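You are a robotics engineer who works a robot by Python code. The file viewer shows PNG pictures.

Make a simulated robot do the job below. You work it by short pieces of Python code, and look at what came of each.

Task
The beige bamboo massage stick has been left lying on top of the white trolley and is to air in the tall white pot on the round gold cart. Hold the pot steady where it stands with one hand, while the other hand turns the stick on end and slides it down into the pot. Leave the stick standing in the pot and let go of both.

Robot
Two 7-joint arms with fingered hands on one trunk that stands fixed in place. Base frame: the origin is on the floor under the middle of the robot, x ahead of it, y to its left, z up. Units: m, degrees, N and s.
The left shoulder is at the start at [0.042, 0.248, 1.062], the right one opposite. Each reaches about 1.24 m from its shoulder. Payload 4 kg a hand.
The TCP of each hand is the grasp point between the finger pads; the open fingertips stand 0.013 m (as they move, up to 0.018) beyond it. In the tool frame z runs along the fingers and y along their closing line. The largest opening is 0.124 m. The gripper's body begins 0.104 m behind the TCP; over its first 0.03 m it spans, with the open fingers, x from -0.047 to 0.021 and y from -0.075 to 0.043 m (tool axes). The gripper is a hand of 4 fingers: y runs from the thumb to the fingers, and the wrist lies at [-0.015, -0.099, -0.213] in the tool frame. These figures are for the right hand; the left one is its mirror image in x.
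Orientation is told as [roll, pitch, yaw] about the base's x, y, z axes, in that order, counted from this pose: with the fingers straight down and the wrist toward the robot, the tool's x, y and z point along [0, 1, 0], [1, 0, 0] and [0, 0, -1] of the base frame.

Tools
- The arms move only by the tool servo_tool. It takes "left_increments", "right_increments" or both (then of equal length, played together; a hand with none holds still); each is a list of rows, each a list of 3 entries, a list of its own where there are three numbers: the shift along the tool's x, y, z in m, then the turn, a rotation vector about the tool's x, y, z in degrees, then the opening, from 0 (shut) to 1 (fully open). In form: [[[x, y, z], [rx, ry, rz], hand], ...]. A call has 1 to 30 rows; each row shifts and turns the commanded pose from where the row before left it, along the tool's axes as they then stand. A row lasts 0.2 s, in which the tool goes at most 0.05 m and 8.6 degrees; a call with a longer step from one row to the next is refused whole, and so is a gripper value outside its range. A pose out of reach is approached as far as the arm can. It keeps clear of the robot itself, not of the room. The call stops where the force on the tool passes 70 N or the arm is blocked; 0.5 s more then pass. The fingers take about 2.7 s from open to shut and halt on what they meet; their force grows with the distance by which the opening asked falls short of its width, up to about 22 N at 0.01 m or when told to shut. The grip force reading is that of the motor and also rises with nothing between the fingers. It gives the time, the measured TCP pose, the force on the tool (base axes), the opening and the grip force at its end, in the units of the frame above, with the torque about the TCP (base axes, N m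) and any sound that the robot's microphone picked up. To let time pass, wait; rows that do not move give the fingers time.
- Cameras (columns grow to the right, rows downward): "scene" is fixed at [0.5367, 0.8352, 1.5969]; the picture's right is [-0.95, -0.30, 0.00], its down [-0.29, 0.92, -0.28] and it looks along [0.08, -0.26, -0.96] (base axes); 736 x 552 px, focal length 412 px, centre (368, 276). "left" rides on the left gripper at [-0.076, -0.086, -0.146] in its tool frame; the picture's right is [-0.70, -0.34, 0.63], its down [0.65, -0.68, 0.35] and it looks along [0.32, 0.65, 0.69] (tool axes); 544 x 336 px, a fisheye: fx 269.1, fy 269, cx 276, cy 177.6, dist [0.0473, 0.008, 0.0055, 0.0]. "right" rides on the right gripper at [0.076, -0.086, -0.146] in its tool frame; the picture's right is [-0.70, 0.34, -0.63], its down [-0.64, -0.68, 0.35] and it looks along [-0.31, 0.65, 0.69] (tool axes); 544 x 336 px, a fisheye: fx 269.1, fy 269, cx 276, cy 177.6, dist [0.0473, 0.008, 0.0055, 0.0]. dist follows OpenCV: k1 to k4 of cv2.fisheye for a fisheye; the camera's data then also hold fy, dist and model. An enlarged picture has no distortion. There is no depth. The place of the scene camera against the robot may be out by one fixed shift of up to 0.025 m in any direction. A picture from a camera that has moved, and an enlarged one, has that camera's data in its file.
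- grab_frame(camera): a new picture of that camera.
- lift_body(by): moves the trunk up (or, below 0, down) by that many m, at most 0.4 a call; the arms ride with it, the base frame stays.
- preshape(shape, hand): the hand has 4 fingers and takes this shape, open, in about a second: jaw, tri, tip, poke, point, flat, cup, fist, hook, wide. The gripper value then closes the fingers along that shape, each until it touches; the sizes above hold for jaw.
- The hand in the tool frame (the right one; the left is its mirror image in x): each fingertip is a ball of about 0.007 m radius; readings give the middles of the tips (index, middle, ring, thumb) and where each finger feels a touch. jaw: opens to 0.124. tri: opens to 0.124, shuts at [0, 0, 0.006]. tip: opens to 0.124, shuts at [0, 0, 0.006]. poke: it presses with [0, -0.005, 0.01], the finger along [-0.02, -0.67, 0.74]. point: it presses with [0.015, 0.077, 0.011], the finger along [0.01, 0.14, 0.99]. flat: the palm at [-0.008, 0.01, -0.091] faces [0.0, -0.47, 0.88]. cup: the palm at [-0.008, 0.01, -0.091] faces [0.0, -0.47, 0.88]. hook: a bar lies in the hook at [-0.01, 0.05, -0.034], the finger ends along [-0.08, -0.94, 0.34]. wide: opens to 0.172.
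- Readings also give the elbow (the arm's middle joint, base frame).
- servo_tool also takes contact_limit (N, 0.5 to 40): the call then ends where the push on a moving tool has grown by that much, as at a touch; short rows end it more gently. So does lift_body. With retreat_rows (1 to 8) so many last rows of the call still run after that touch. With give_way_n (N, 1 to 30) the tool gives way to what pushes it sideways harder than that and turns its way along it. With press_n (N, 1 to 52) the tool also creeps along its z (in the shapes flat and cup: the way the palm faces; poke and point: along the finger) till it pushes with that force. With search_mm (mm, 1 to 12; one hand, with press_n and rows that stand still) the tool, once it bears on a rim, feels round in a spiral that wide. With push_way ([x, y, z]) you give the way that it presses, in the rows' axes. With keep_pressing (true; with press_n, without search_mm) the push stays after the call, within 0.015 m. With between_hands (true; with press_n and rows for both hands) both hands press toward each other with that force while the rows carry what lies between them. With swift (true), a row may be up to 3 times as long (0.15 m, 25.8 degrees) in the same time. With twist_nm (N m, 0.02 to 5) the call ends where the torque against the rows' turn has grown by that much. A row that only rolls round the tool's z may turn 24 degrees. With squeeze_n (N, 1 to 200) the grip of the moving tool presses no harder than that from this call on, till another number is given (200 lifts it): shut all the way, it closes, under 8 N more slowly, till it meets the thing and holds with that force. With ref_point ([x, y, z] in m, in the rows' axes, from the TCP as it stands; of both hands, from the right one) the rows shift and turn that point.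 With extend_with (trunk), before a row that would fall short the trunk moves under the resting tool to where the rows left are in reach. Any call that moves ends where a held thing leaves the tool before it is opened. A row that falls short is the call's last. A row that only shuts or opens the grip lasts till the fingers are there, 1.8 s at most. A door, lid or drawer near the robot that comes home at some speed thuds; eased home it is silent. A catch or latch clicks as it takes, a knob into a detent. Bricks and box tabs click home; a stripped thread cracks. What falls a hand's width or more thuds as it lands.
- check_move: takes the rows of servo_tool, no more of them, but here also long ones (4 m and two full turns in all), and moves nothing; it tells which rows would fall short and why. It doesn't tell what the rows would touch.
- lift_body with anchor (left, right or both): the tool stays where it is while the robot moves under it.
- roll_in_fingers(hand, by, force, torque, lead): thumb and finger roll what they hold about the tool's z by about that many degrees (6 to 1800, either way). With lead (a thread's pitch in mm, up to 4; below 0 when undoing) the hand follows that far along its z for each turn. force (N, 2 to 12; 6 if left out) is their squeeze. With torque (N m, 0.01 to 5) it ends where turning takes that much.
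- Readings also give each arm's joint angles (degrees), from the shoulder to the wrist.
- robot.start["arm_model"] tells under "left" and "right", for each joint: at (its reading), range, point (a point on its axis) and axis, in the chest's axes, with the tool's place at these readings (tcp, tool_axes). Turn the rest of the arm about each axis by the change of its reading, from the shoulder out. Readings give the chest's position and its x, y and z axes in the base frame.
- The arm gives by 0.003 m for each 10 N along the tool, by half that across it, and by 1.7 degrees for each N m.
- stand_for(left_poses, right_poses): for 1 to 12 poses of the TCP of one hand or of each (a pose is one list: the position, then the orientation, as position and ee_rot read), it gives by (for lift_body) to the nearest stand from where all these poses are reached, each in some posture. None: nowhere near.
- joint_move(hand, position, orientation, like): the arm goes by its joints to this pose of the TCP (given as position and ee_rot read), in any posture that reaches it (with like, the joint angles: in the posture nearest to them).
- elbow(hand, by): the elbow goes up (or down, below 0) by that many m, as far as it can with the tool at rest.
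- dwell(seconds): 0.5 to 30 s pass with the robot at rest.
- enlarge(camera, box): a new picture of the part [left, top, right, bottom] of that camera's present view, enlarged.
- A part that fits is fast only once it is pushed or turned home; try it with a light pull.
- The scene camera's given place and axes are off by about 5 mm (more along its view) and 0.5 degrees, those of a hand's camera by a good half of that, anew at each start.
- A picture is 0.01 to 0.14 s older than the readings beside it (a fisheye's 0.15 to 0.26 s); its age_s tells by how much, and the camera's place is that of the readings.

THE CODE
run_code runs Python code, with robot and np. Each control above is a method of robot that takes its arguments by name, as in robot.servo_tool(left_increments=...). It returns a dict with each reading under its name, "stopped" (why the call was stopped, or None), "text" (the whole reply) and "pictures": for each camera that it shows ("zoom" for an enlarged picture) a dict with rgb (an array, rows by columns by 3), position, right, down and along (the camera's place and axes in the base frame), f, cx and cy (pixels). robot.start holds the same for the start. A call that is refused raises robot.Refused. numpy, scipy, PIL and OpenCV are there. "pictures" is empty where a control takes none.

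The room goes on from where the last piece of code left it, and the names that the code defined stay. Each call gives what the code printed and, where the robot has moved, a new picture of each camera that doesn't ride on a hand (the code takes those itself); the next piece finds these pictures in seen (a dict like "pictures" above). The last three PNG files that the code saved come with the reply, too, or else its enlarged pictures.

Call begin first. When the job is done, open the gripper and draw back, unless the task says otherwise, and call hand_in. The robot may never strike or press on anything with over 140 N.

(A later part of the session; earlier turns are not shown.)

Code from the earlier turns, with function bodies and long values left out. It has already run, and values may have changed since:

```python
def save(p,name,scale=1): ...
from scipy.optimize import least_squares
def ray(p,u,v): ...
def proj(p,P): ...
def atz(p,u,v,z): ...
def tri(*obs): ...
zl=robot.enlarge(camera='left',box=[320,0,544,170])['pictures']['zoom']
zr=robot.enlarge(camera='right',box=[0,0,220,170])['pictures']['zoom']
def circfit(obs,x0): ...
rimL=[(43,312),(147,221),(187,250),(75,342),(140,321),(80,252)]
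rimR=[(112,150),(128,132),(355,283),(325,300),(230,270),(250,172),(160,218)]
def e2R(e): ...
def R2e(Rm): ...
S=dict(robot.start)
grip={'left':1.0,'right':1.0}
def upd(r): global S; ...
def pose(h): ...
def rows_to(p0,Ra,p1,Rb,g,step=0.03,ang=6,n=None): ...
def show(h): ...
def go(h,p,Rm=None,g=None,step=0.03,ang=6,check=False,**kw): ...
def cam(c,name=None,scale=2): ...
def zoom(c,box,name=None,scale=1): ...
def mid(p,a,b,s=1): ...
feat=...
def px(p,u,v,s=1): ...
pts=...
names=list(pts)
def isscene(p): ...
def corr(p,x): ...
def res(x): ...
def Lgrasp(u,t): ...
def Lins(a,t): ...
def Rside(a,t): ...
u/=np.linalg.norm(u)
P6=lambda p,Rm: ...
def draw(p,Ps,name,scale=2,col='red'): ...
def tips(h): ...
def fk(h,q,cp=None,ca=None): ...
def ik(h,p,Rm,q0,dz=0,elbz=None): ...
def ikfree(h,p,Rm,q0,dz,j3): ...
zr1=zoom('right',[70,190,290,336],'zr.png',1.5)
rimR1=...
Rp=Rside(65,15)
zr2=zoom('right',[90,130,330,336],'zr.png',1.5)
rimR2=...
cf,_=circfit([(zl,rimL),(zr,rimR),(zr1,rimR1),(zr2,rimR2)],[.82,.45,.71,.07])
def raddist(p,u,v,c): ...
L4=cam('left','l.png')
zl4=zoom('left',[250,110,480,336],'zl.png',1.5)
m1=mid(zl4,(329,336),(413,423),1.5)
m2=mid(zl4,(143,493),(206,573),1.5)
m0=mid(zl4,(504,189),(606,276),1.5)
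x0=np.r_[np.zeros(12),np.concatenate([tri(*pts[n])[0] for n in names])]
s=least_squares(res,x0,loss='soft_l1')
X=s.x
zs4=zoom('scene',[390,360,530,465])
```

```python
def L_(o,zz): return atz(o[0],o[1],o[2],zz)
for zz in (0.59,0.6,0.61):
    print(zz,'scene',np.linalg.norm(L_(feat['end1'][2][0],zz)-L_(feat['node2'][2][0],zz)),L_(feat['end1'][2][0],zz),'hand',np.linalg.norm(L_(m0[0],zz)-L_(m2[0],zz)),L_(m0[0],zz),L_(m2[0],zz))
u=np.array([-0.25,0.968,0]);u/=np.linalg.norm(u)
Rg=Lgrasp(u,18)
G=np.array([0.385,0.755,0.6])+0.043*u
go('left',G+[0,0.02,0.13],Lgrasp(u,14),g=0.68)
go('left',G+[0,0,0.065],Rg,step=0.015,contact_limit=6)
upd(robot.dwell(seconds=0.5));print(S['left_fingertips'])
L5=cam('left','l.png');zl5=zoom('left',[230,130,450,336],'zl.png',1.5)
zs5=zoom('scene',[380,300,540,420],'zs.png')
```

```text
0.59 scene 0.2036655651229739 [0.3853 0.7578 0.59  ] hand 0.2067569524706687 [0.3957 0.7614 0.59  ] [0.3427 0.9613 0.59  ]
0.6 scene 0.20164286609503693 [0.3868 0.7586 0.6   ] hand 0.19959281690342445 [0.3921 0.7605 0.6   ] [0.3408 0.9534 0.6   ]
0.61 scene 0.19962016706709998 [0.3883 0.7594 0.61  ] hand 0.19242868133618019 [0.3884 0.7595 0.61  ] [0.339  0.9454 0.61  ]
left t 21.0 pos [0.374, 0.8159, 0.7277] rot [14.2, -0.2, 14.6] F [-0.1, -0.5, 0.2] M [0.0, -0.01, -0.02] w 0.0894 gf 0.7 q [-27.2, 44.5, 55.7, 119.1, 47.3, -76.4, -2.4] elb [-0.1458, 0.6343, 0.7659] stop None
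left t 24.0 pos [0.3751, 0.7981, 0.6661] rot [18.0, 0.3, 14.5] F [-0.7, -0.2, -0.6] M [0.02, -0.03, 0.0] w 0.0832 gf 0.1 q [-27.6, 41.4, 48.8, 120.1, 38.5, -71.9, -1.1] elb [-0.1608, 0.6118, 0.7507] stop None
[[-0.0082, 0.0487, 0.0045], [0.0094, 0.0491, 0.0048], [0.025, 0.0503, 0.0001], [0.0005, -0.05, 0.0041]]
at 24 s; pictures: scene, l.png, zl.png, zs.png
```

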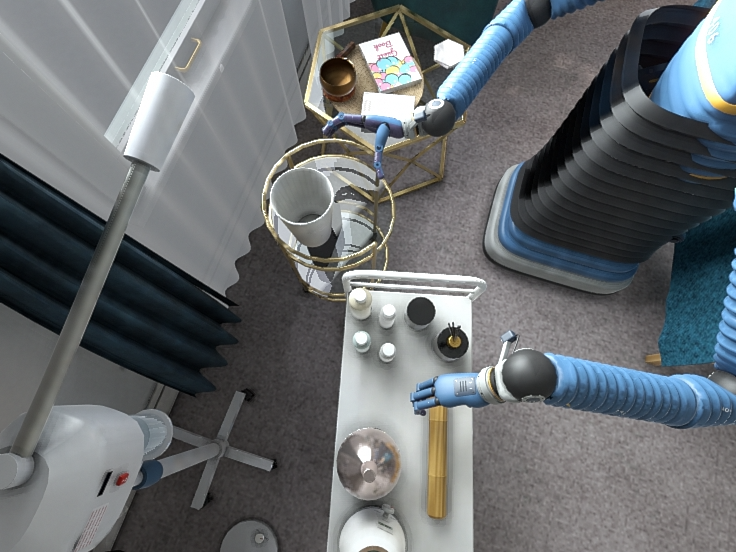

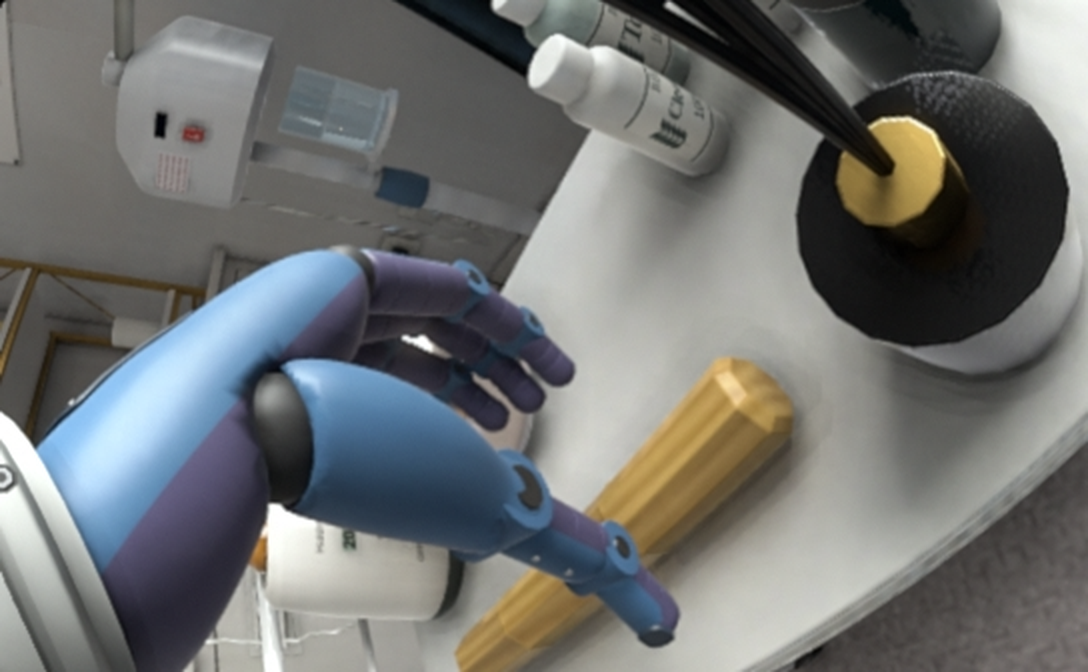

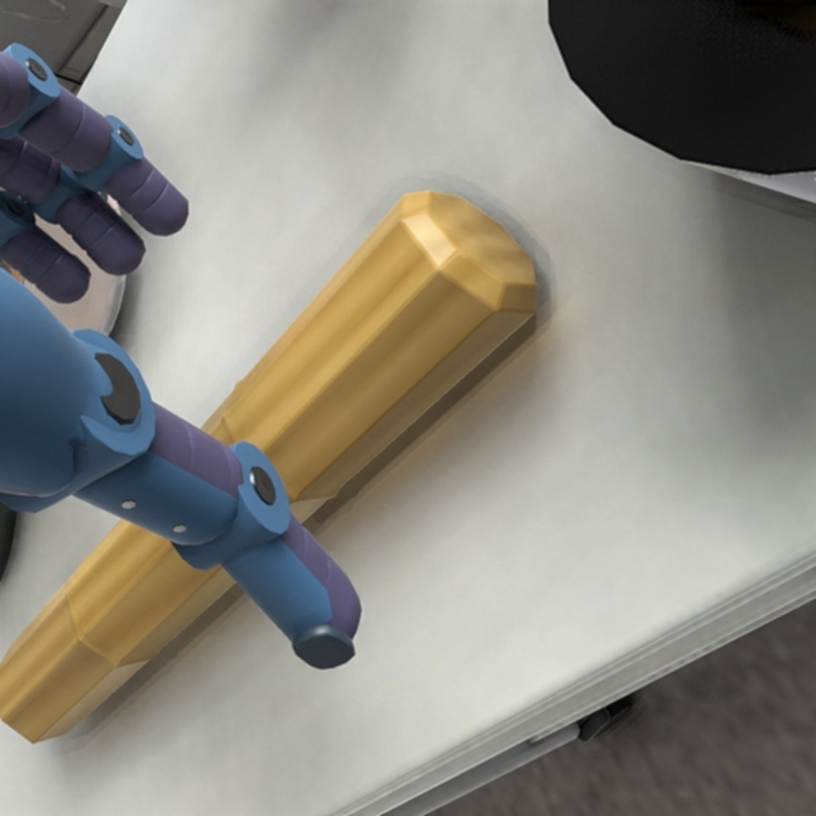

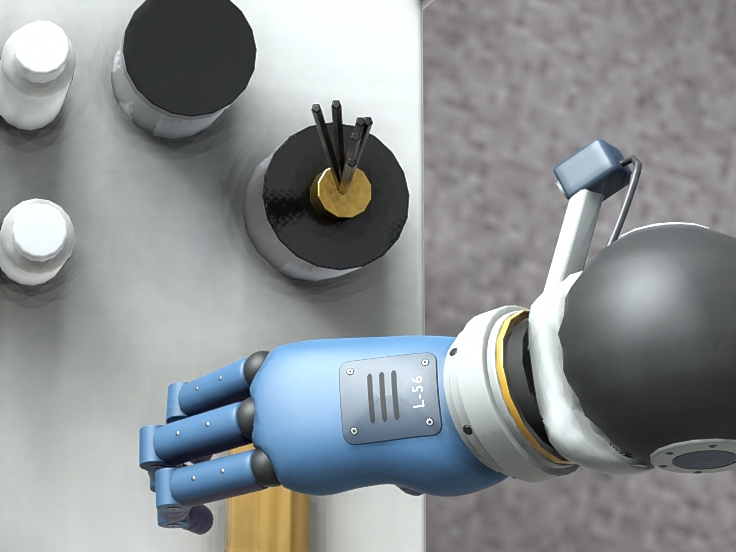

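```python
n0=mid(zl5,(403,196),(537,313),1.5);n1=mid(zl5,(238,381),(335,495),1.5);n2=mid(zl5,(66,583),(147,661),1.5)
print(tri(n0[0],m0[0]),tri(n1[0],m1[0]),tri(n2[0],m2[0]))
for zz in (0.59,0.595,0.6,0.605):
    print(zz,np.linalg.norm(L_(n0[0],zz)-L_(n2[0],zz)),L_(n0[0],zz),L_(n1[0],zz),L_(n2[0],zz),2*np.linalg.norm(L_(n0[0],zz)-zl5['position'])*np.sin(n0[1]/2))
draw(zl5,tips('left'),'t.png',1.5)
```

```text
(array([0.3905, 0.7601, 0.6041]), [np.float64(6.289973768813648e-05), np.float64(6.289973768811905e-05)]) (array([0.3695, 0.8389, 0.6047]), [np.float64(0.0005901507081455967), np.float64(0.0005901507081457421)]) (array([0.3377, 0.9407, 0.6159]), [np.float64(0.0002418361296386456), np.float64(0.00024183612963868192)])
0.59 0.22320722806361526 [0.3958 0.7677 0.59  ] [0.3741 0.8537 0.59  ] [0.3399 0.9838 0.59  ] 0.04492890113331148
0.595 0.21741264789581638 [0.3939 0.765  0.595 ] [0.3728 0.8488 0.595 ] [0.3394 0.9755 0.595 ] 0.043762522599217195
0.6 0.2116180677280173 [0.392  0.7623 0.6   ] [0.3714 0.8438 0.6   ] [0.3389 0.9671 0.6   ] 0.04259614406512293
0.605 0.20582348756021843 [0.3901 0.7595 0.605 ] [0.37   0.8388 0.605 ] [0.3384 0.9588 0.605 ] 0.041429765531028645
at 24 s; pictures: t.png
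```

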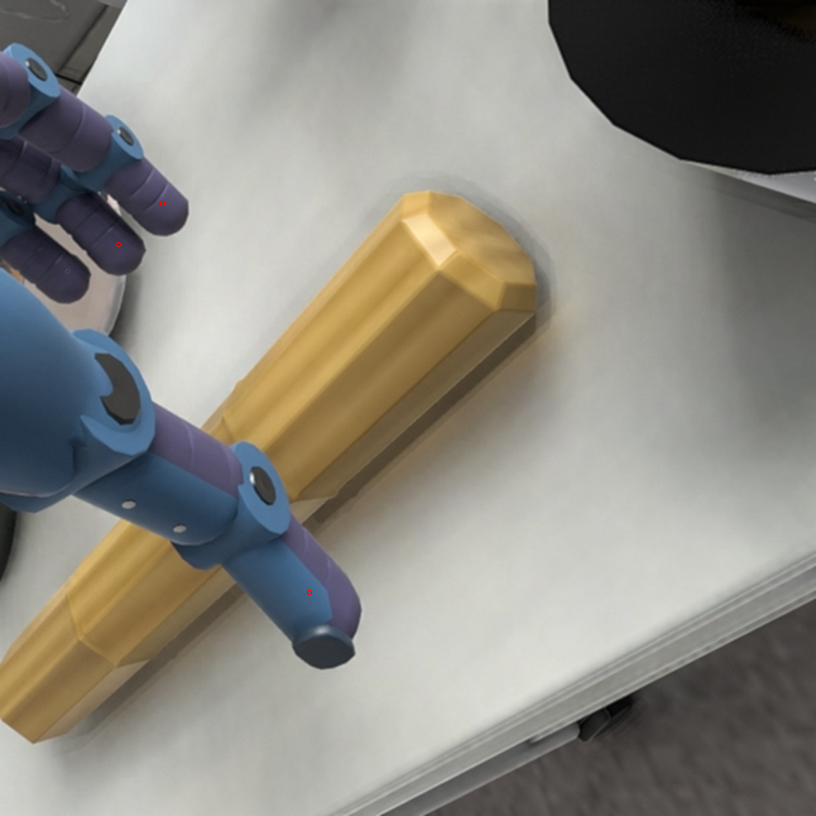

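```python
G=np.array([0.390,0.760,0.604])+0.040*u
go('left',G+[0,0,0.03],Rg,step=0.01,contact_limit=4)
r=go('left',[G[0],G[1],0.598],Rg,step=0.003,contact_limit=3); print(r['text'])
L6=cam('left','l.png');zl6=zoom('left',[200,130,420,336],'zl.png',1.5)
```

```text
left t 26.3 pos [0.3806, 0.7978, 0.633] rot [18.1, -0.2, 14.5] F [0.4, 0.2, 0.3] M [0.0, -0.03, -0.01] w 0.0832 gf 0.0 q [-26.8, 40.1, 45.9, 118.2, 36.3, -68.7, -1.3] elb [-0.1586, 0.6056, 0.7371] stop None
left t 29.4 pos [0.3805, 0.7985, 0.6013] rot [18.0, -0.2, 14.6] F [0.5, 0.2, 1.2] M [0.0, -0.07, 0.01] w 0.0832 gf 0.1 q [-27.0, 39.3, 43.5, 116.3, 34.7, -65.2, -1.2] elb [-0.1593, 0.597, 0.7316] stop stopped in row 12 (left hand): the force on the tool changed by as much as was asked; the commanded pose now lies on the row's line, as far along as the tool got
clock: 29.4
left_position: [0.3805, 0.7985, 0.6013]
left_ee_rot: [18.0, -0.2, 14.6]
left_force: [0.5, 0.2, 1.2]
left_moment: [0.0, -0.07, 0.01]
left_gripper_width: 0.0832
left_grip_force: 0.1
left_shape: jaw
left_fingertips: [[-0.0082, 0.0487, 0.0045], [0.0094, 0.0491, 0.0048], [0.025, 0.0503, 0.0001], [0.0005, -0.05, 0.0041]]
left_touch: [[-0.0125, 0.0509, 0.0133], -, -, -]
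left_joint angles: [-27.0, 39.3, 43.5, 116.3, 34.7, -65.2, -1.2]
left_elbow: [-0.1593, 0.597, 0.7316]
right_position: [0.7531, 0.3125, 0.6824]
right_ee_rot: [74.9, -0.4, -25.1]
right_force: [0.1, 0.5, 0.0]
right_moment: [0.02, 0.02, 0.0]
right_gripper_width: 0.1711
right_grip_force: 0.1
right_shape: wide
right_fingertips: [[0.0079, 0.0922, -0.0116], [-0.0088, 0.0923, -0.0117], [-0.026, 0.0948, -0.0171], [0.0, -0.0913, -0.0147]]
right_joint angles: [53.5, 8.8, -74.2, 91.8, -24.0, -50.2, 152.3]
right_elbow: [0.4114, -0.2899, 0.7019]
left joints allow a turn about the tool's z of: [210.0, -270.0]
trunk travel left (down, up): [-0.225, 0.253]
chest position: [0.0057, 0.0038, 1.0667]
chest axes: [[0.9878, -0.0006, -0.1558], [0.0, 1.0, -0.0041], [0.1558, 0.004, 0.9878]]
stopped in row 12 (left hand): the force on the tool changed by as much as was asked; the commanded pose now lies on the row's line, as far along as the tool got
at 29 s; pictures: scene, l.png, zl.png
```

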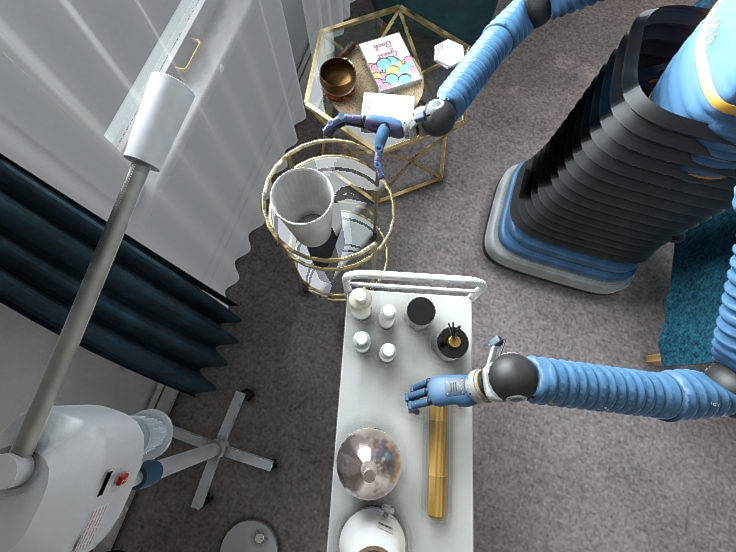

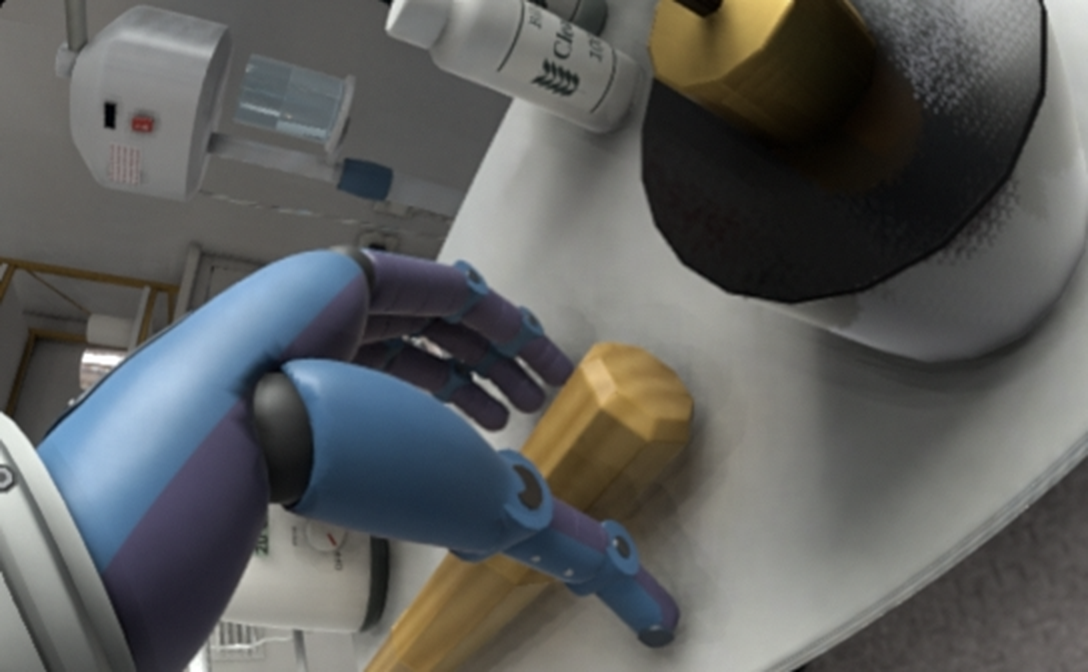

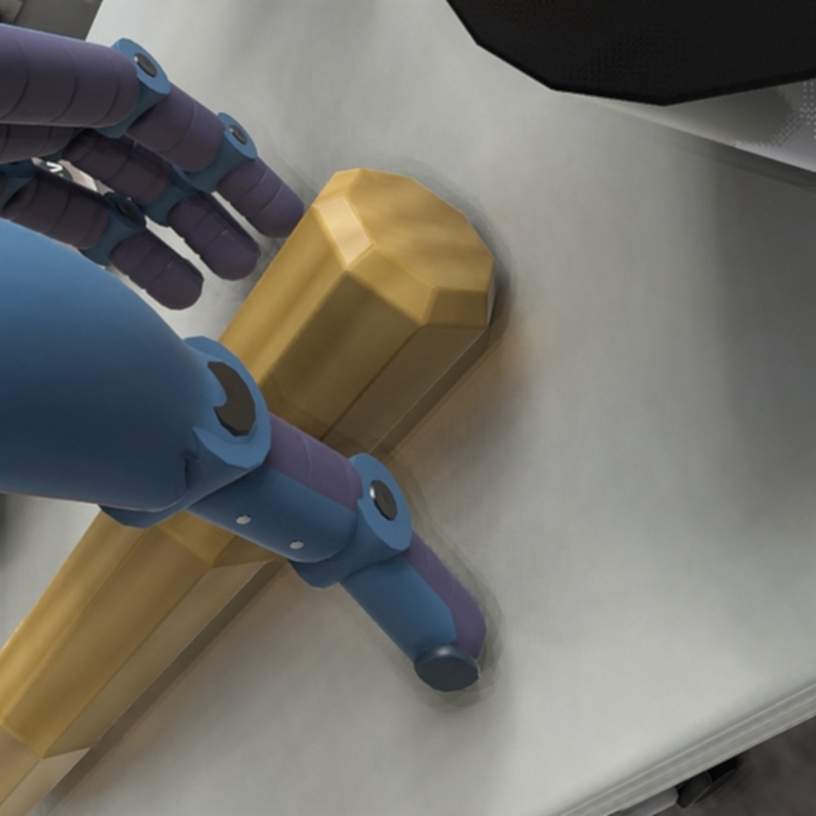

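```python
go('left',[G[0],G[1],0.6045],Rg,step=0.003)
def setgrip(h,g,extra=1,**kw):
    grip[h]=g
    r=upd(robot.servo_tool(**{h+'_increments':[[[0,0,0],[0,0,0],g]]*(1+extra)},**kw)); show(h)
    print(S[h+'_fingertips'],r.get(h+'_touch')); return r
setgrip('left',0.42)
setgrip('left',0.0,extra=5)
L6=cam('left','l.png');zl6=zoom('left',[200,130,420,336],'zl.png',1.5)
```

```text
left t 30.3 pos [0.3804, 0.7992, 0.6036] rot [17.9, 0.4, 14.0] F [-0.3, 0.4, 0.4] M [-0.02, 0.01, -0.02] w 0.0832 gf 0.1 q [-27.3, 39.8, 43.8, 116.3, 35.6, -65.8, -1.7] elb [-0.1622, 0.5989, 0.7367] stop None
left t 31.8 pos [0.3804, 0.7992, 0.6037] rot [17.8, 0.4, 14.0] F [-0.3, 0.3, -0.5] M [-0.01, 0.02, 0.02] w 0.0528 gf 0.0 q [-27.3, 39.8, 43.8, 116.2, 35.7, -65.8, -1.7] elb [-0.1622, 0.5989, 0.7367] stop None
[[-0.0086, 0.0331, 0.0046], [0.0089, 0.0336, 0.005], [0.0265, 0.0337, 0.0004], [0.0002, -0.0335, 0.0069]] None
left t 33.5 pos [0.3799, 0.7998, 0.6037] rot [17.8, 0.4, 13.8] F [-0.7, -0.3, 1.7] M [-0.07, -0.06, -0.13] w 0.0451 gf 22.2 q [-27.4, 39.8, 43.9, 116.2, 35.9, -65.6, -1.9] elb [-0.1635, 0.602, 0.7377] stop None
[[-0.0076, 0.0287, 0.0055], [0.009, 0.0298, 0.0044], [0.0259, 0.0304, 0.0007], [0.0009, -0.0256, 0.0077]] [[-0.0086, 0.0241, 0.0052], [0.0085, 0.0251, 0.0051], [0.0253, 0.0247, 0.0001], [-0.0022, -0.0137, -0.0099]]
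at 34 s; pictures: scene, l.png, zl.png
```

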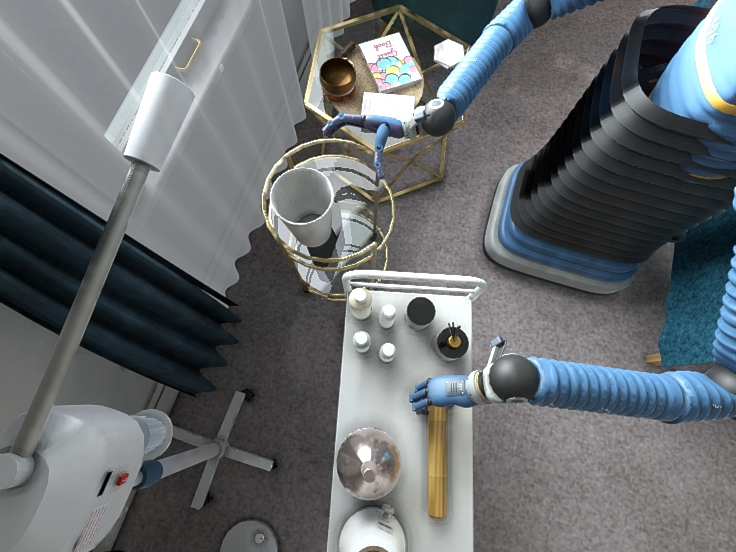

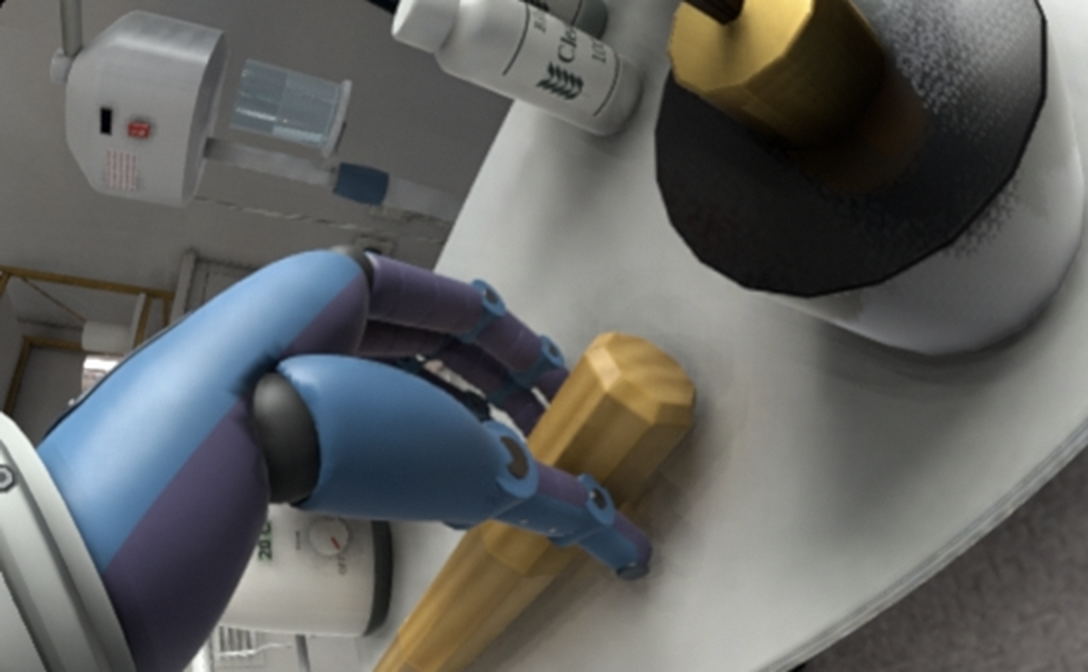

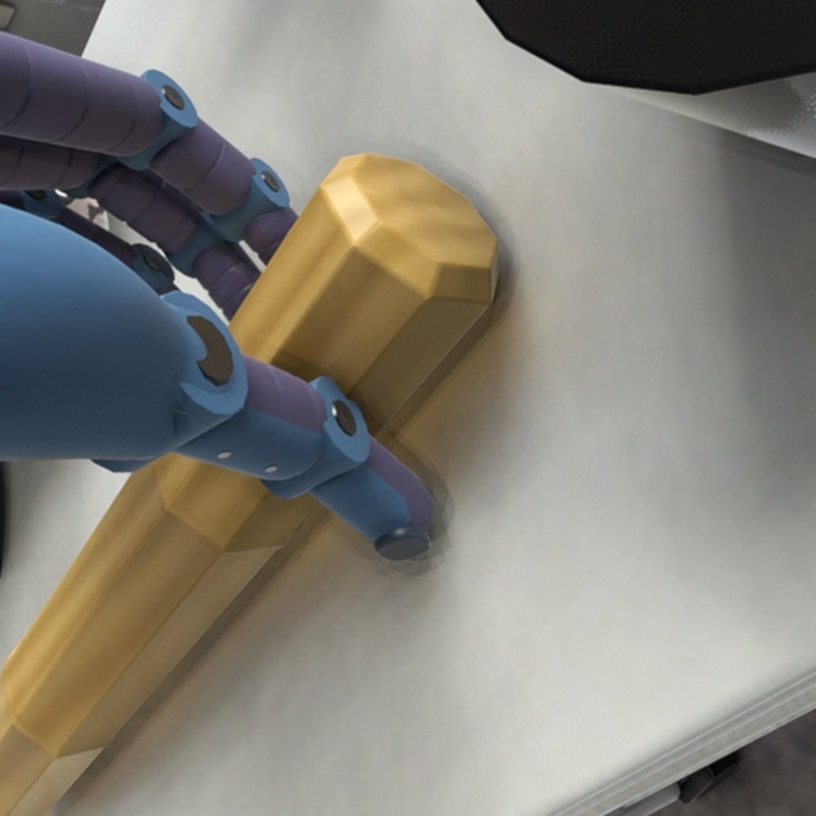

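```python
p,Rm=pose('left')
r=go('left',p+[0,0,0.02],Rm,step=0.004)
r=upd(robot.dwell(seconds=1.5));show('left');print(r.get('left_touch'),S['left_fingertips'])
L7=cam('left','l.png');zl7=zoom('left',[200,130,420,336],'zl.png',1.5)
```

```text
left t 35.0 pos [0.3797, 0.8002, 0.6244] rot [17.8, 0.4, 13.9] F [0.6, 0.0, -1.5] M [0.01, -0.04, -0.07] w 0.0443 gf 22.1 q [-27.6, 40.6, 45.4, 117.4, 37.0, -67.5, -1.5] elb [-0.1629, 0.6063, 0.7439] stop None
left t 36.5 pos [0.3797, 0.8002, 0.6244] rot [17.9, 0.4, 13.9] F [1.3, -0.2, -1.6] M [0.01, 0.0, -0.03] w 0.0428 gf 21.5 q [-27.6, 40.6, 45.4, 117.5, 36.8, -67.6, -1.5] elb [-0.1629, 0.6063, 0.7439] stop None
[[-0.0074, 0.0255, 0.0051], [0.0097, 0.0249, 0.005], [0.0247, 0.0246, 0.0034], [-0.0021, -0.0131, -0.0094]] [[-0.0082, 0.0301, 0.0048], [0.0087, 0.0306, 0.005], [0.0265, 0.0279, 0.0003], [0.0005, -0.0263, 0.0077]]
at 37 s; pictures: scene, l.png, zl.png
```

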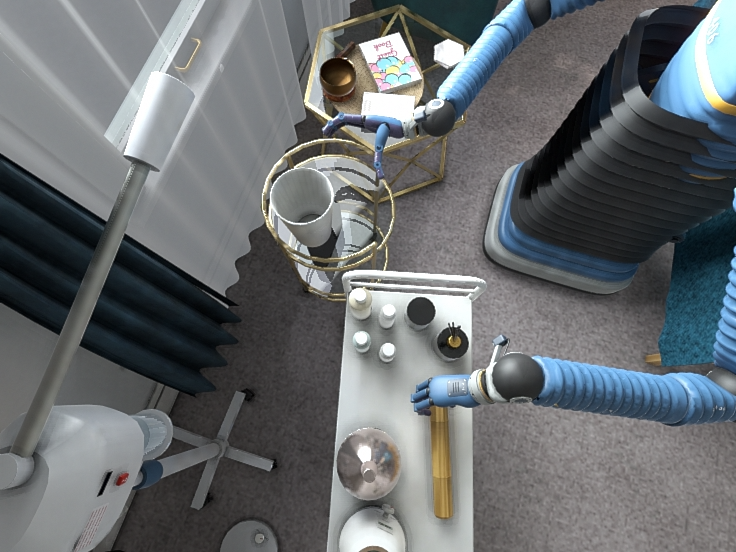

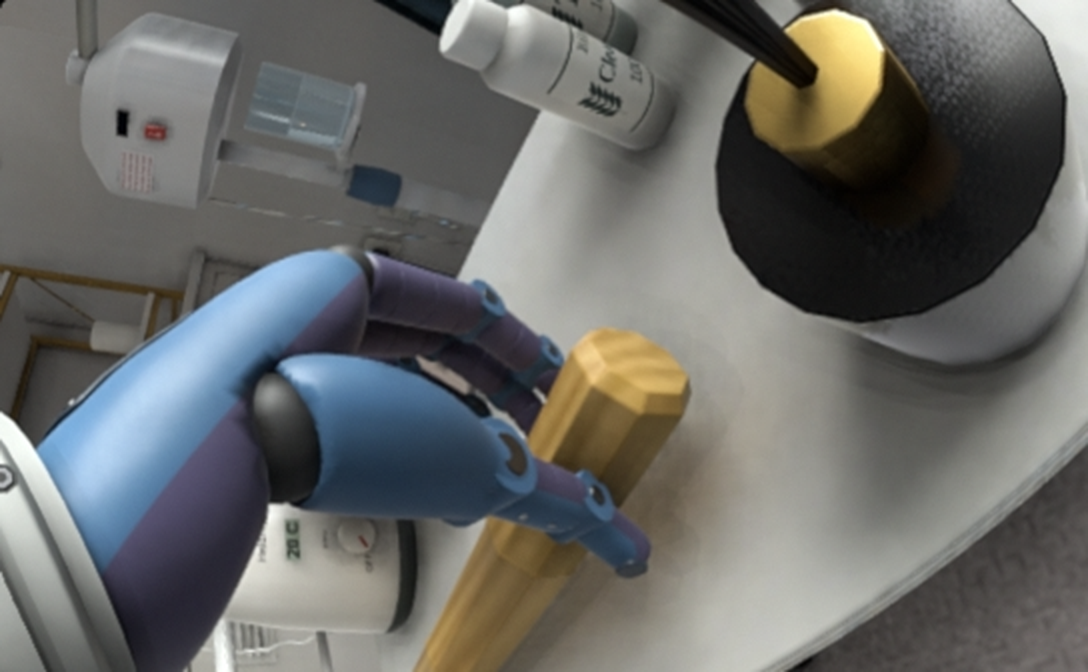

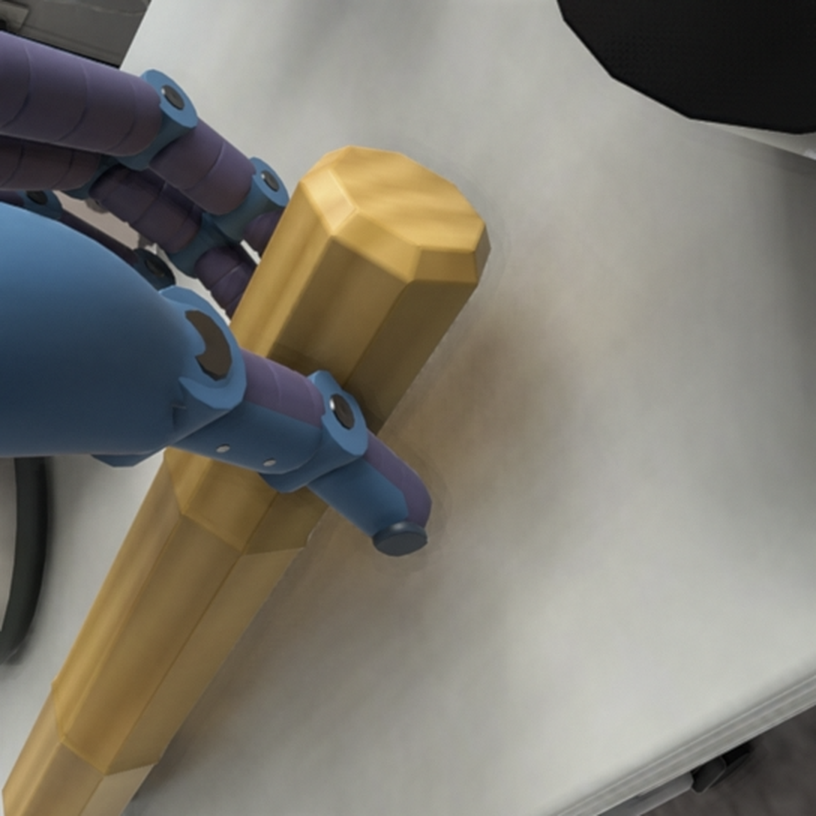

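```python
PC=np.array([0.819,0.4585])
Rp=Rside(65,15)
Tp=np.array([PC[0],PC[1],0.635])-0.008*Rp[:,1]
go('right',Tp-0.09*Rp[:,2],Rp,step=0.015)
r=go('right',Tp-0.035*Rp[:,2],Rp,step=0.005,contact_limit=2)
print(r.get('right_touch'),r.get('left_touch'));show('left')
R3=cam('right','r.png')
zs6=zoom('scene',[255,125,425,255]);draw(zs6,tips('right'),'zs.png',1,'yellow')
```

```text
right t 38.2 pos [0.7746, 0.3826, 0.6577] rot [75.2, -0.1, -25.1] F [0.9, -0.3, -0.1] M [0.01, 0.02, -0.02] w 0.1711 gf 0.0 q [54.0, 0.4, -74.5, 79.8, -27.7, -46.6, 155.6] elb [0.4178, -0.2194, 0.7029] stop None
right t 41.1 pos [0.7981, 0.4314, 0.6451] rot [75.0, 0.3, -25.1] F [0.1, -0.2, -0.8] M [0.01, 0.0, -0.02] w 0.1711 gf 0.1 q [60.1, -4.9, -81.4, 69.5, -26.9, -45.9, 164.6] elb [0.4496, -0.1668, 0.7461] stop None
None [[-0.0078, 0.0261, 0.0047], [0.0094, 0.0252, 0.0057], [0.0239, 0.0241, 0.003], [-0.0022, -0.0131, -0.0095]]
left t 41.1 pos [0.3797, 0.8003, 0.6244] rot [17.8, 0.4, 13.9] F [-0.2, 0.1, -1.0] M [0.0, -0.03, -0.01] w 0.0431 gf 22.0 q [-27.6, 40.6, 45.5, 117.6, 36.8, -67.7, -1.4] elb [-0.1629, 0.6063, 0.7439] stop None
at 41 s; pictures: scene, r.png, zs.png
```

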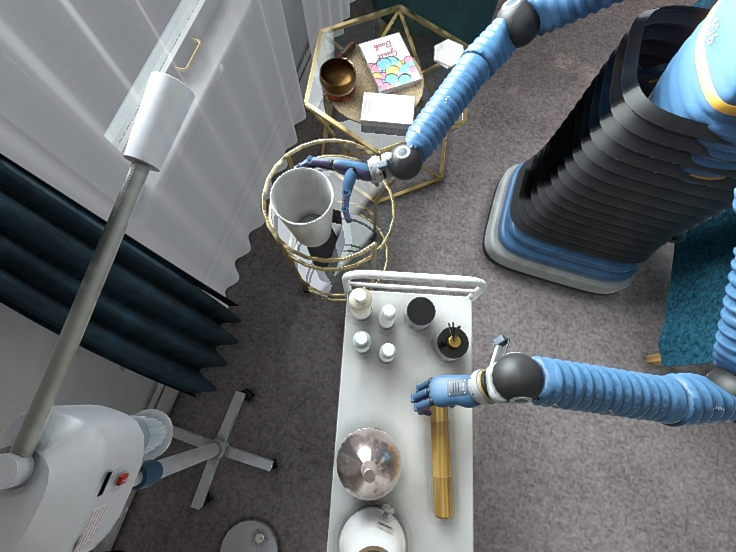

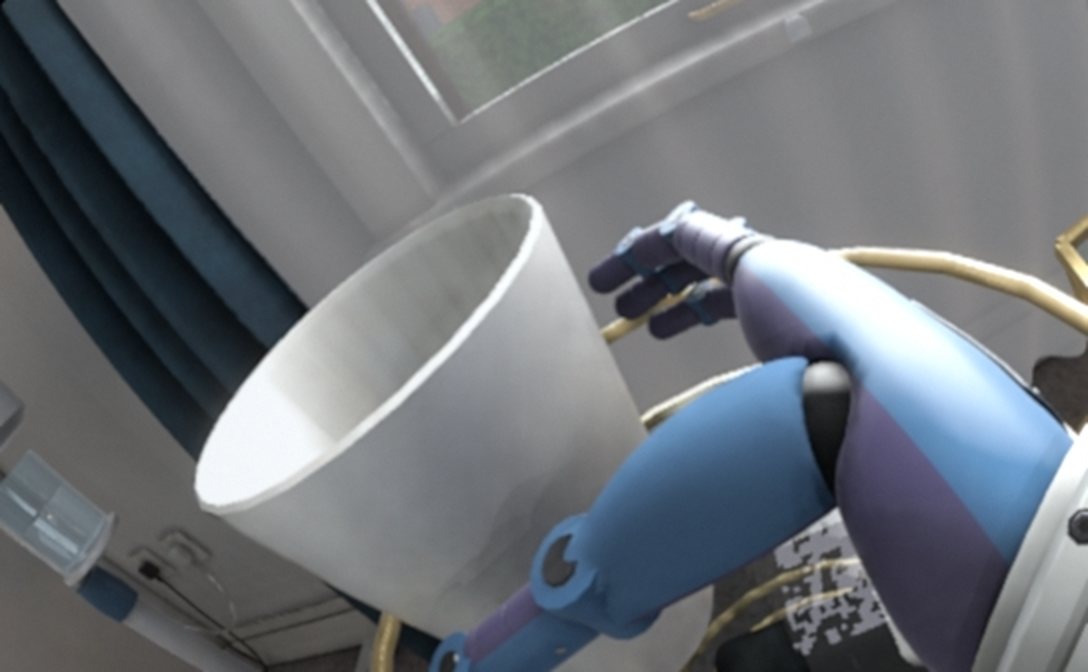

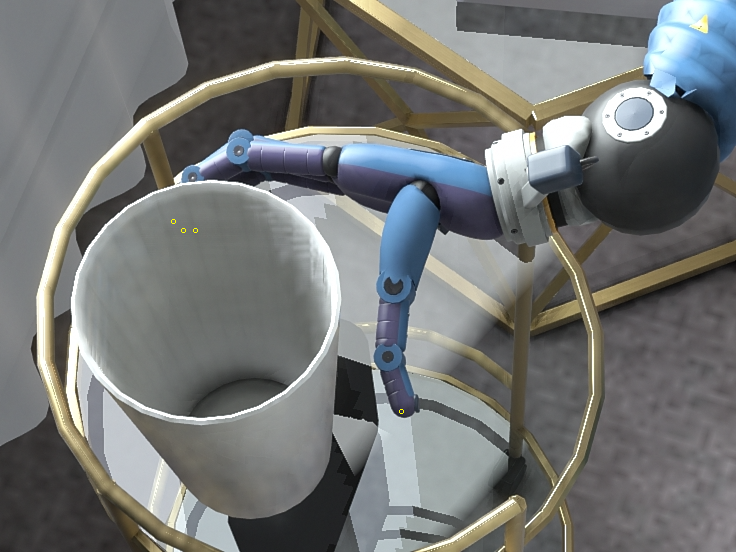

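```python
p,Rm=pose('right')
def onplane(c,u_,v_,p,Rm,xo=0.0):
    o,d=ray(c,u_,v_); n=Rm[:,0]; t=((p+xo*n-o)@n)/(d@n); return Rm.T@(o+t*d-p)
for a in [(384,230),(379,262),(378,300),(373,355),(385,398),(401,411),(385,211),(335,183),(300,175),(255,168),(215,180)]: print(a,onplane(zs6,*a,p,Rm,0.003))
rimR3=[(a/2,b/2) for a,b in [(195,480),(205,511),(250,508),(330,454),(420,378),(500,293),(541,215),(520,194),(440,218),(340,282),(240,388)]]
c3,e=circfit([(zr,rimR),(zr1,rimR1),(zr2,rimR2),(R3,rimR3)],[.82,.45,.71,.07]);print(c3,e[-11:])
c4,e=circfit([(zs6,[(72,305),(105,218),(210,181),(310,220),(341,305),(310,380),(205,424),(110,390)])],[.82,.45,.712,.0745])
print([atz(zs6,*a,0.712)[:2] for a in [(72,305),(341,305),(210,181),(205,424)]])
print('pot in tool',Rm.T@(np.r_[c3[:2],0.635]-p))
```

```text
(384, 230) [ 0.003  -0.0114 -0.0891]
(379, 262) [ 0.003  -0.0219 -0.0729]
(378, 300) [ 0.003  -0.0368 -0.0554]
(373, 355) [ 0.003  -0.0566 -0.029 ]
(385, 398) [ 0.003  -0.0794 -0.0145]
(401, 411) [ 0.003  -0.092  -0.0148]
(385, 211) [ 0.003  -0.0041 -0.0981]
(335, 183) [ 0.003   0.0315 -0.0919]
(300, 175) [ 0.003   0.0518 -0.0822]
(255, 168) [ 0.003   0.077  -0.0681]
(215, 180) [ 0.003   0.0918 -0.0471]
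[0.8193 0.4579 0.7123 0.0747] [-0.0007  0.0005  0.0015  0.0005  0.0008  0.0014  0.0018  0.0002 -0.0001
  0.0015  0.0005]
[array([0.8932, 0.4768]), array([0.7503, 0.4314]), array([0.8467, 0.3804]), array([0.7978, 0.5217])]
pot in tool [-0.0012  0.008   0.0345]
at 41 s; pictures: none, as the robot has not moved
```

```python
PC=c3[:2].copy()
Tp=np.array([PC[0],PC[1],0.633])-0.012*Rp[:,1]-0.001*Rp[:,2]
r=go('right',Tp,Rp,step=0.004,contact_limit=2);print(r.get('right_touch'))
zs7=zoom('scene',[255,125,425,255],'zs0.png')
r=setgrip('right',0.93,extra=1,squeeze_n=7)
r=setgrip('right',0.90,extra=1)
R4=cam('right','r.png')
zs8=zoom('scene',[255,125,425,255],'zs.png')
```

```text
right t 43.4 pos [0.8081, 0.4628, 0.6319] rot [74.9, 0.0, -25.0] F [0.5, -0.5, 0.6] M [-0.02, -0.01, 0.0] w 0.1711 gf 0.2 q [59.7, -9.3, -80.6, 62.2, -29.6, -43.1, 165.9] elb [0.4396, -0.1274, 0.7472] stop None
None
right t 44.8 pos [0.8082, 0.4627, 0.632] rot [74.9, -0.2, -25.1] F [0.3, 0.5, -0.4] M [0.0, -0.05, 0.01] w 0.1593 gf 0.1 q [59.7, -9.3, -80.6, 62.2, -29.5, -43.1, 165.9] elb [0.4396, -0.1274, 0.7472] stop None
[[0.0081, 0.0869, -0.0064], [-0.0086, 0.0869, -0.0071], [-0.0251, 0.0869, -0.0104], [0.0003, -0.0855, -0.0091]] None
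right t 46.1 pos [0.8084, 0.4626, 0.632] rot [74.9, -0.2, -25.1] F [0.9, -0.9, -0.3] M [0.03, 0.03, 0.02] w 0.1557 gf 4.0 q [59.7, -9.3, -80.6, 62.2, -29.6, -43.1, 165.9] elb [0.4396, -0.1274, 0.7472] stop None
[[0.0079, 0.0834, -0.0057], [-0.0089, 0.0836, -0.005], [-0.0245, 0.0801, -0.0062], [0.0006, -0.0784, -0.0055]] [[0.0092, 0.0786, -0.0092], None, None, [0.0054, -0.0371, -0.0485]]
at 46 s; pictures: scene, zs0.png, r.png, zs.png
```

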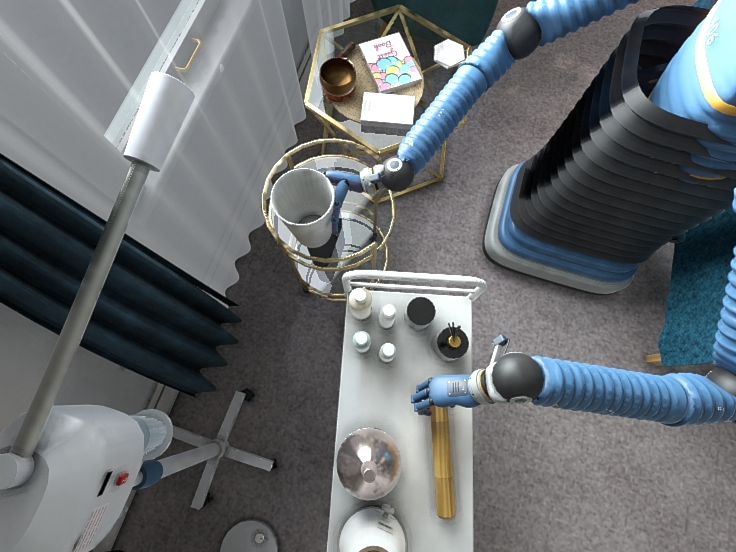

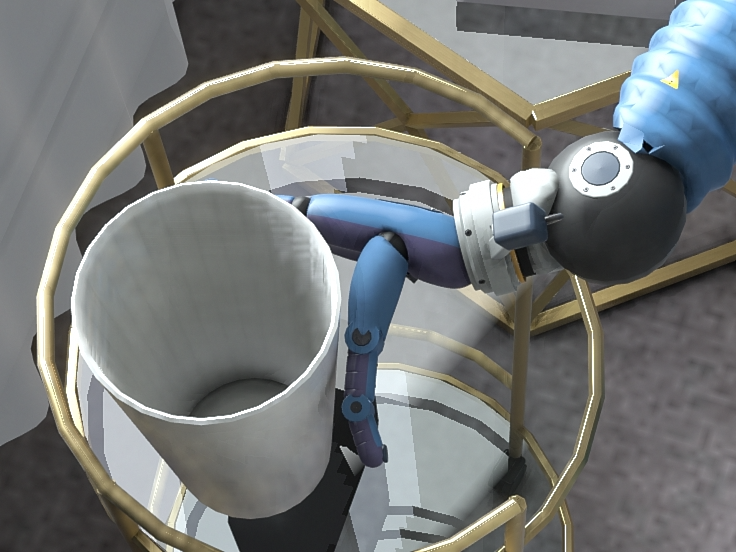

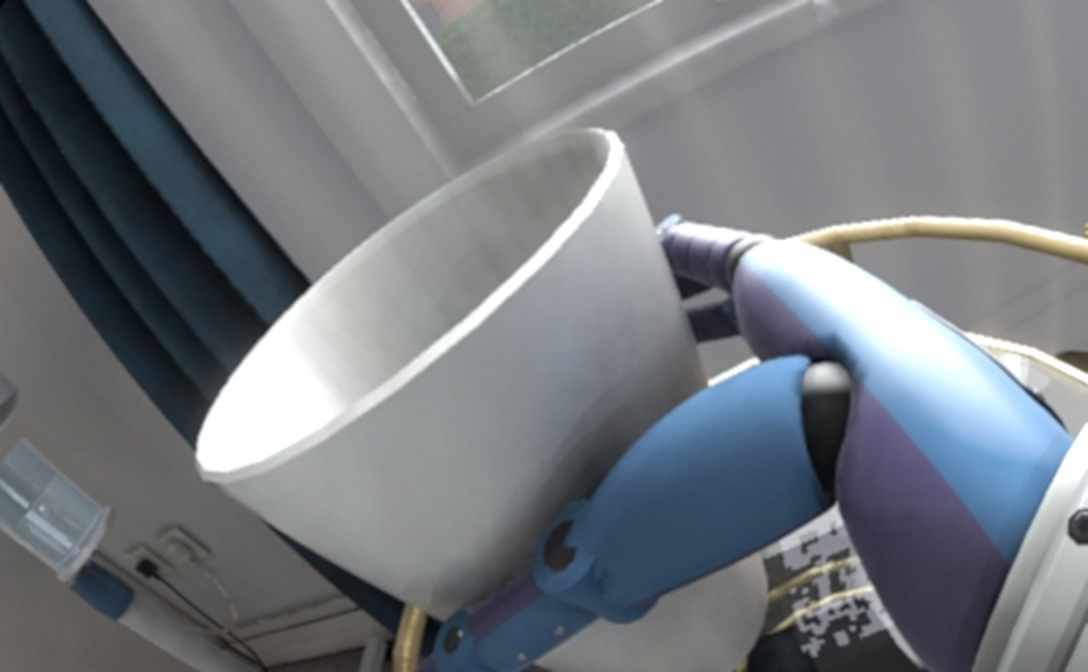

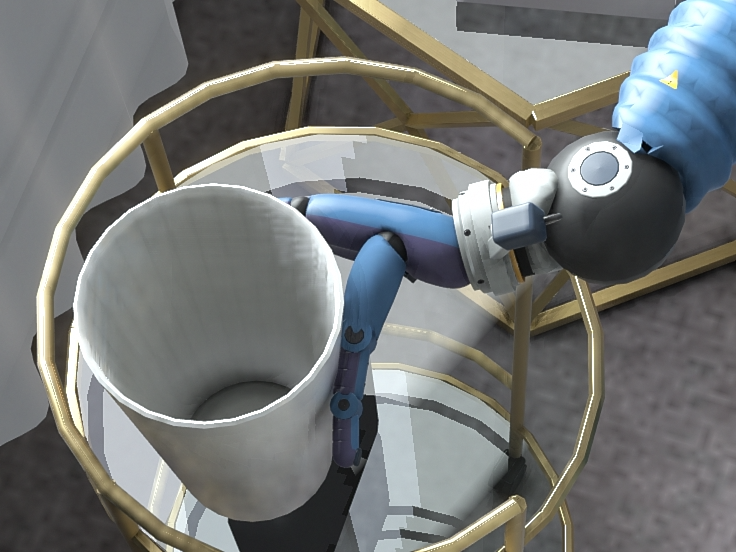

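```python
r=setgrip('right',0.86,extra=3,squeeze_n=7)
r=upd(robot.dwell(seconds=1.0));show('right');print(r.get('right_touch'),S['right_fingertips']);show('left');print(r.get('left_touch'))
zs8=zoom('scene',[255,125,425,255],'zs.png')
```

```text
right t 46.9 pos [0.8082, 0.4627, 0.632] rot [74.9, -0.2, -25.1] F [1.9, -0.8, 0.2] M [-0.02, -0.03, -0.02] w 0.1492 gf 7.0 q [59.7, -9.3, -80.6, 62.2, -29.6, -43.1, 165.9] elb [0.4396, -0.1274, 0.7472] stop stopped in row 1 (right hand): the held thing left the tool; the commanded pose is now the measured one
[[0.0083, 0.0812, -0.0023], [-0.0096, 0.08, -0.003], [-0.0248, 0.0784, -0.0038], [-0.0003, -0.0759, -0.0025]] [[0.0085, 0.0747, -0.008], None, None, [0.0066, -0.0398, -0.049]]
right t 47.9 pos [0.8079, 0.463, 0.6319] rot [74.9, -0.2, -25.0] F [0.8, 0.4, -0.3] M [0.0, 0.02, 0.02] w 0.1489 gf 0.0 q [59.7, -9.3, -80.6, 62.2, -29.6, -43.1, 165.9] elb [0.4396, -0.1274, 0.7472] stop None
None [[0.0083, 0.0815, -0.002], [-0.0091, 0.0808, -0.0021], [-0.0251, 0.0821, -0.0065], [0.0006, -0.08, -0.0041]]
left t 47.9 pos [0.3796, 0.8003, 0.6244] rot [17.8, 0.4, 13.9] F [0.0, -0.9, -2.0] M [0.02, 0.0, 0.0] w 0.0397 gf 21.9 q [-27.6, 40.6, 45.5, 117.7, 36.7, -67.7, -1.3] elb [-0.1629, 0.6063, 0.7439] stop None
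[[-0.0085, 0.0264, 0.0048], [0.0093, 0.0252, 0.0055], [0.0235, 0.0241, 0.0034], [-0.0024, -0.0112, -0.0097]]
at 48 s; pictures: scene, zs.png
```

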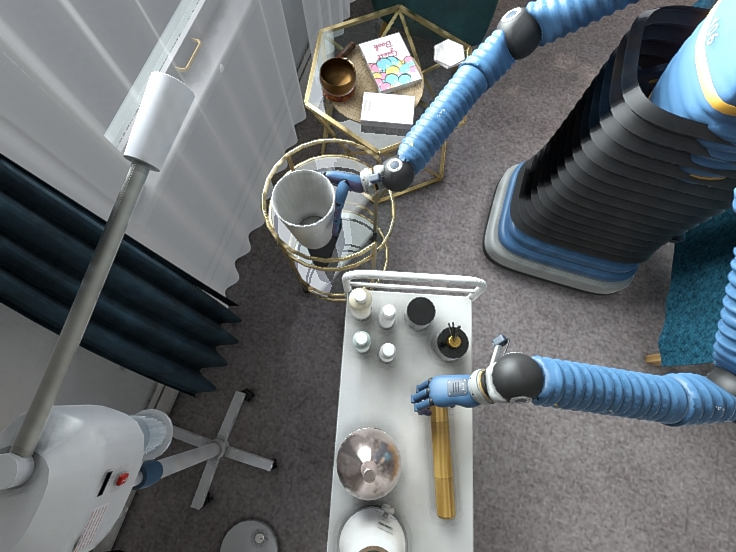

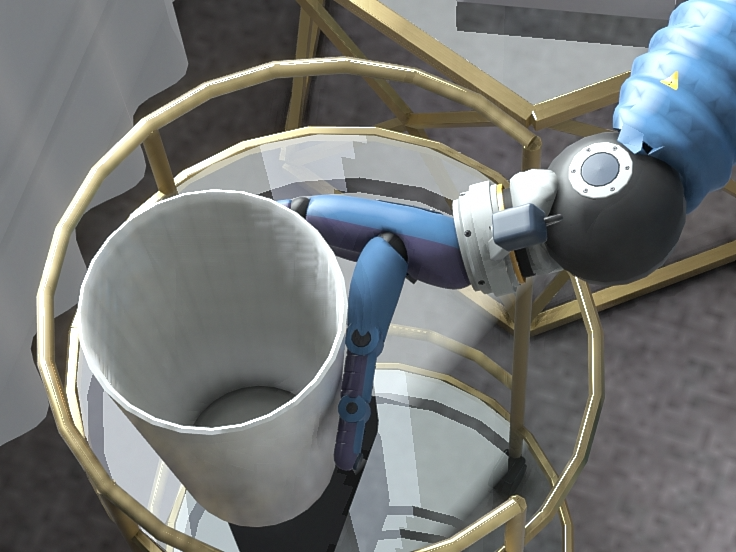

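```python
p,Rm=pose('left')
r=go('left',[p[0],p[1],0.6045],Rm,step=0.004);print(r.get('left_touch'),S['left_fingertips'])
r=setgrip('left',0.42,extra=2)
r=setgrip('left',0.62,extra=1)
L8=cam('left','l.png');zl8=zoom('left',[200,130,420,336],'zl.png',1.5)
zs9=zoom('scene',[380,360,520,530],'zs.png')
```

```text
left t 49.2 pos [0.3789, 0.8005, 0.6063] rot [18.2, 0.3, 13.9] F [-0.3, -2.3, 4.1] M [0.06, -0.02, 0.01] w 0.0403 gf 22.1 q [-27.4, 39.8, 44.1, 116.7, 35.5, -66.0, -1.6] elb [-0.1666, 0.6022, 0.7392] stop None
[[-0.0079, 0.0256, 0.0051], [0.0087, 0.025, 0.0048], [0.0242, 0.0242, 0.0032], [-0.0017, -0.011, -0.0106]] [[-0.0074, 0.0302, 0.0063], [0.0099, 0.0298, 0.0055], [0.0241, 0.0282, 0.0001], [-0.0009, -0.0243, 0.0078]]
left t 51.9 pos [0.3785, 0.8005, 0.6065] rot [17.9, 0.4, 14.1] F [1.1, -1.0, -0.2] M [0.0, 0.0, -0.01] w 0.053 gf 0.1 q [-27.4, 39.8, 44.2, 116.7, 35.7, -66.2, -1.6] elb [-0.1623, 0.6007, 0.7345] stop None
[[-0.0075, 0.0339, 0.0052], [0.0093, 0.0328, 0.0045], [0.0262, 0.0336, -0.0001], [0.0004, -0.0341, 0.0068]] None
left t 52.9 pos [0.3785, 0.8005, 0.6065] rot [17.9, 0.4, 14.1] F [0.8, 0.4, -0.2] M [0.02, 0.0, 0.01] w 0.0774 gf 0.1 q [-27.4, 39.8, 44.2, 116.7, 35.7, -66.2, -1.6] elb [-0.1623, 0.6007, 0.7345] stop None
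[[-0.0083, 0.0444, 0.0049], [0.0087, 0.0458, 0.0046], [0.0265, 0.0455, -0.0006], [-0.0001, -0.0472, 0.0054]] None
at 53 s; pictures: scene, l.png, zl.png, zs.png
```

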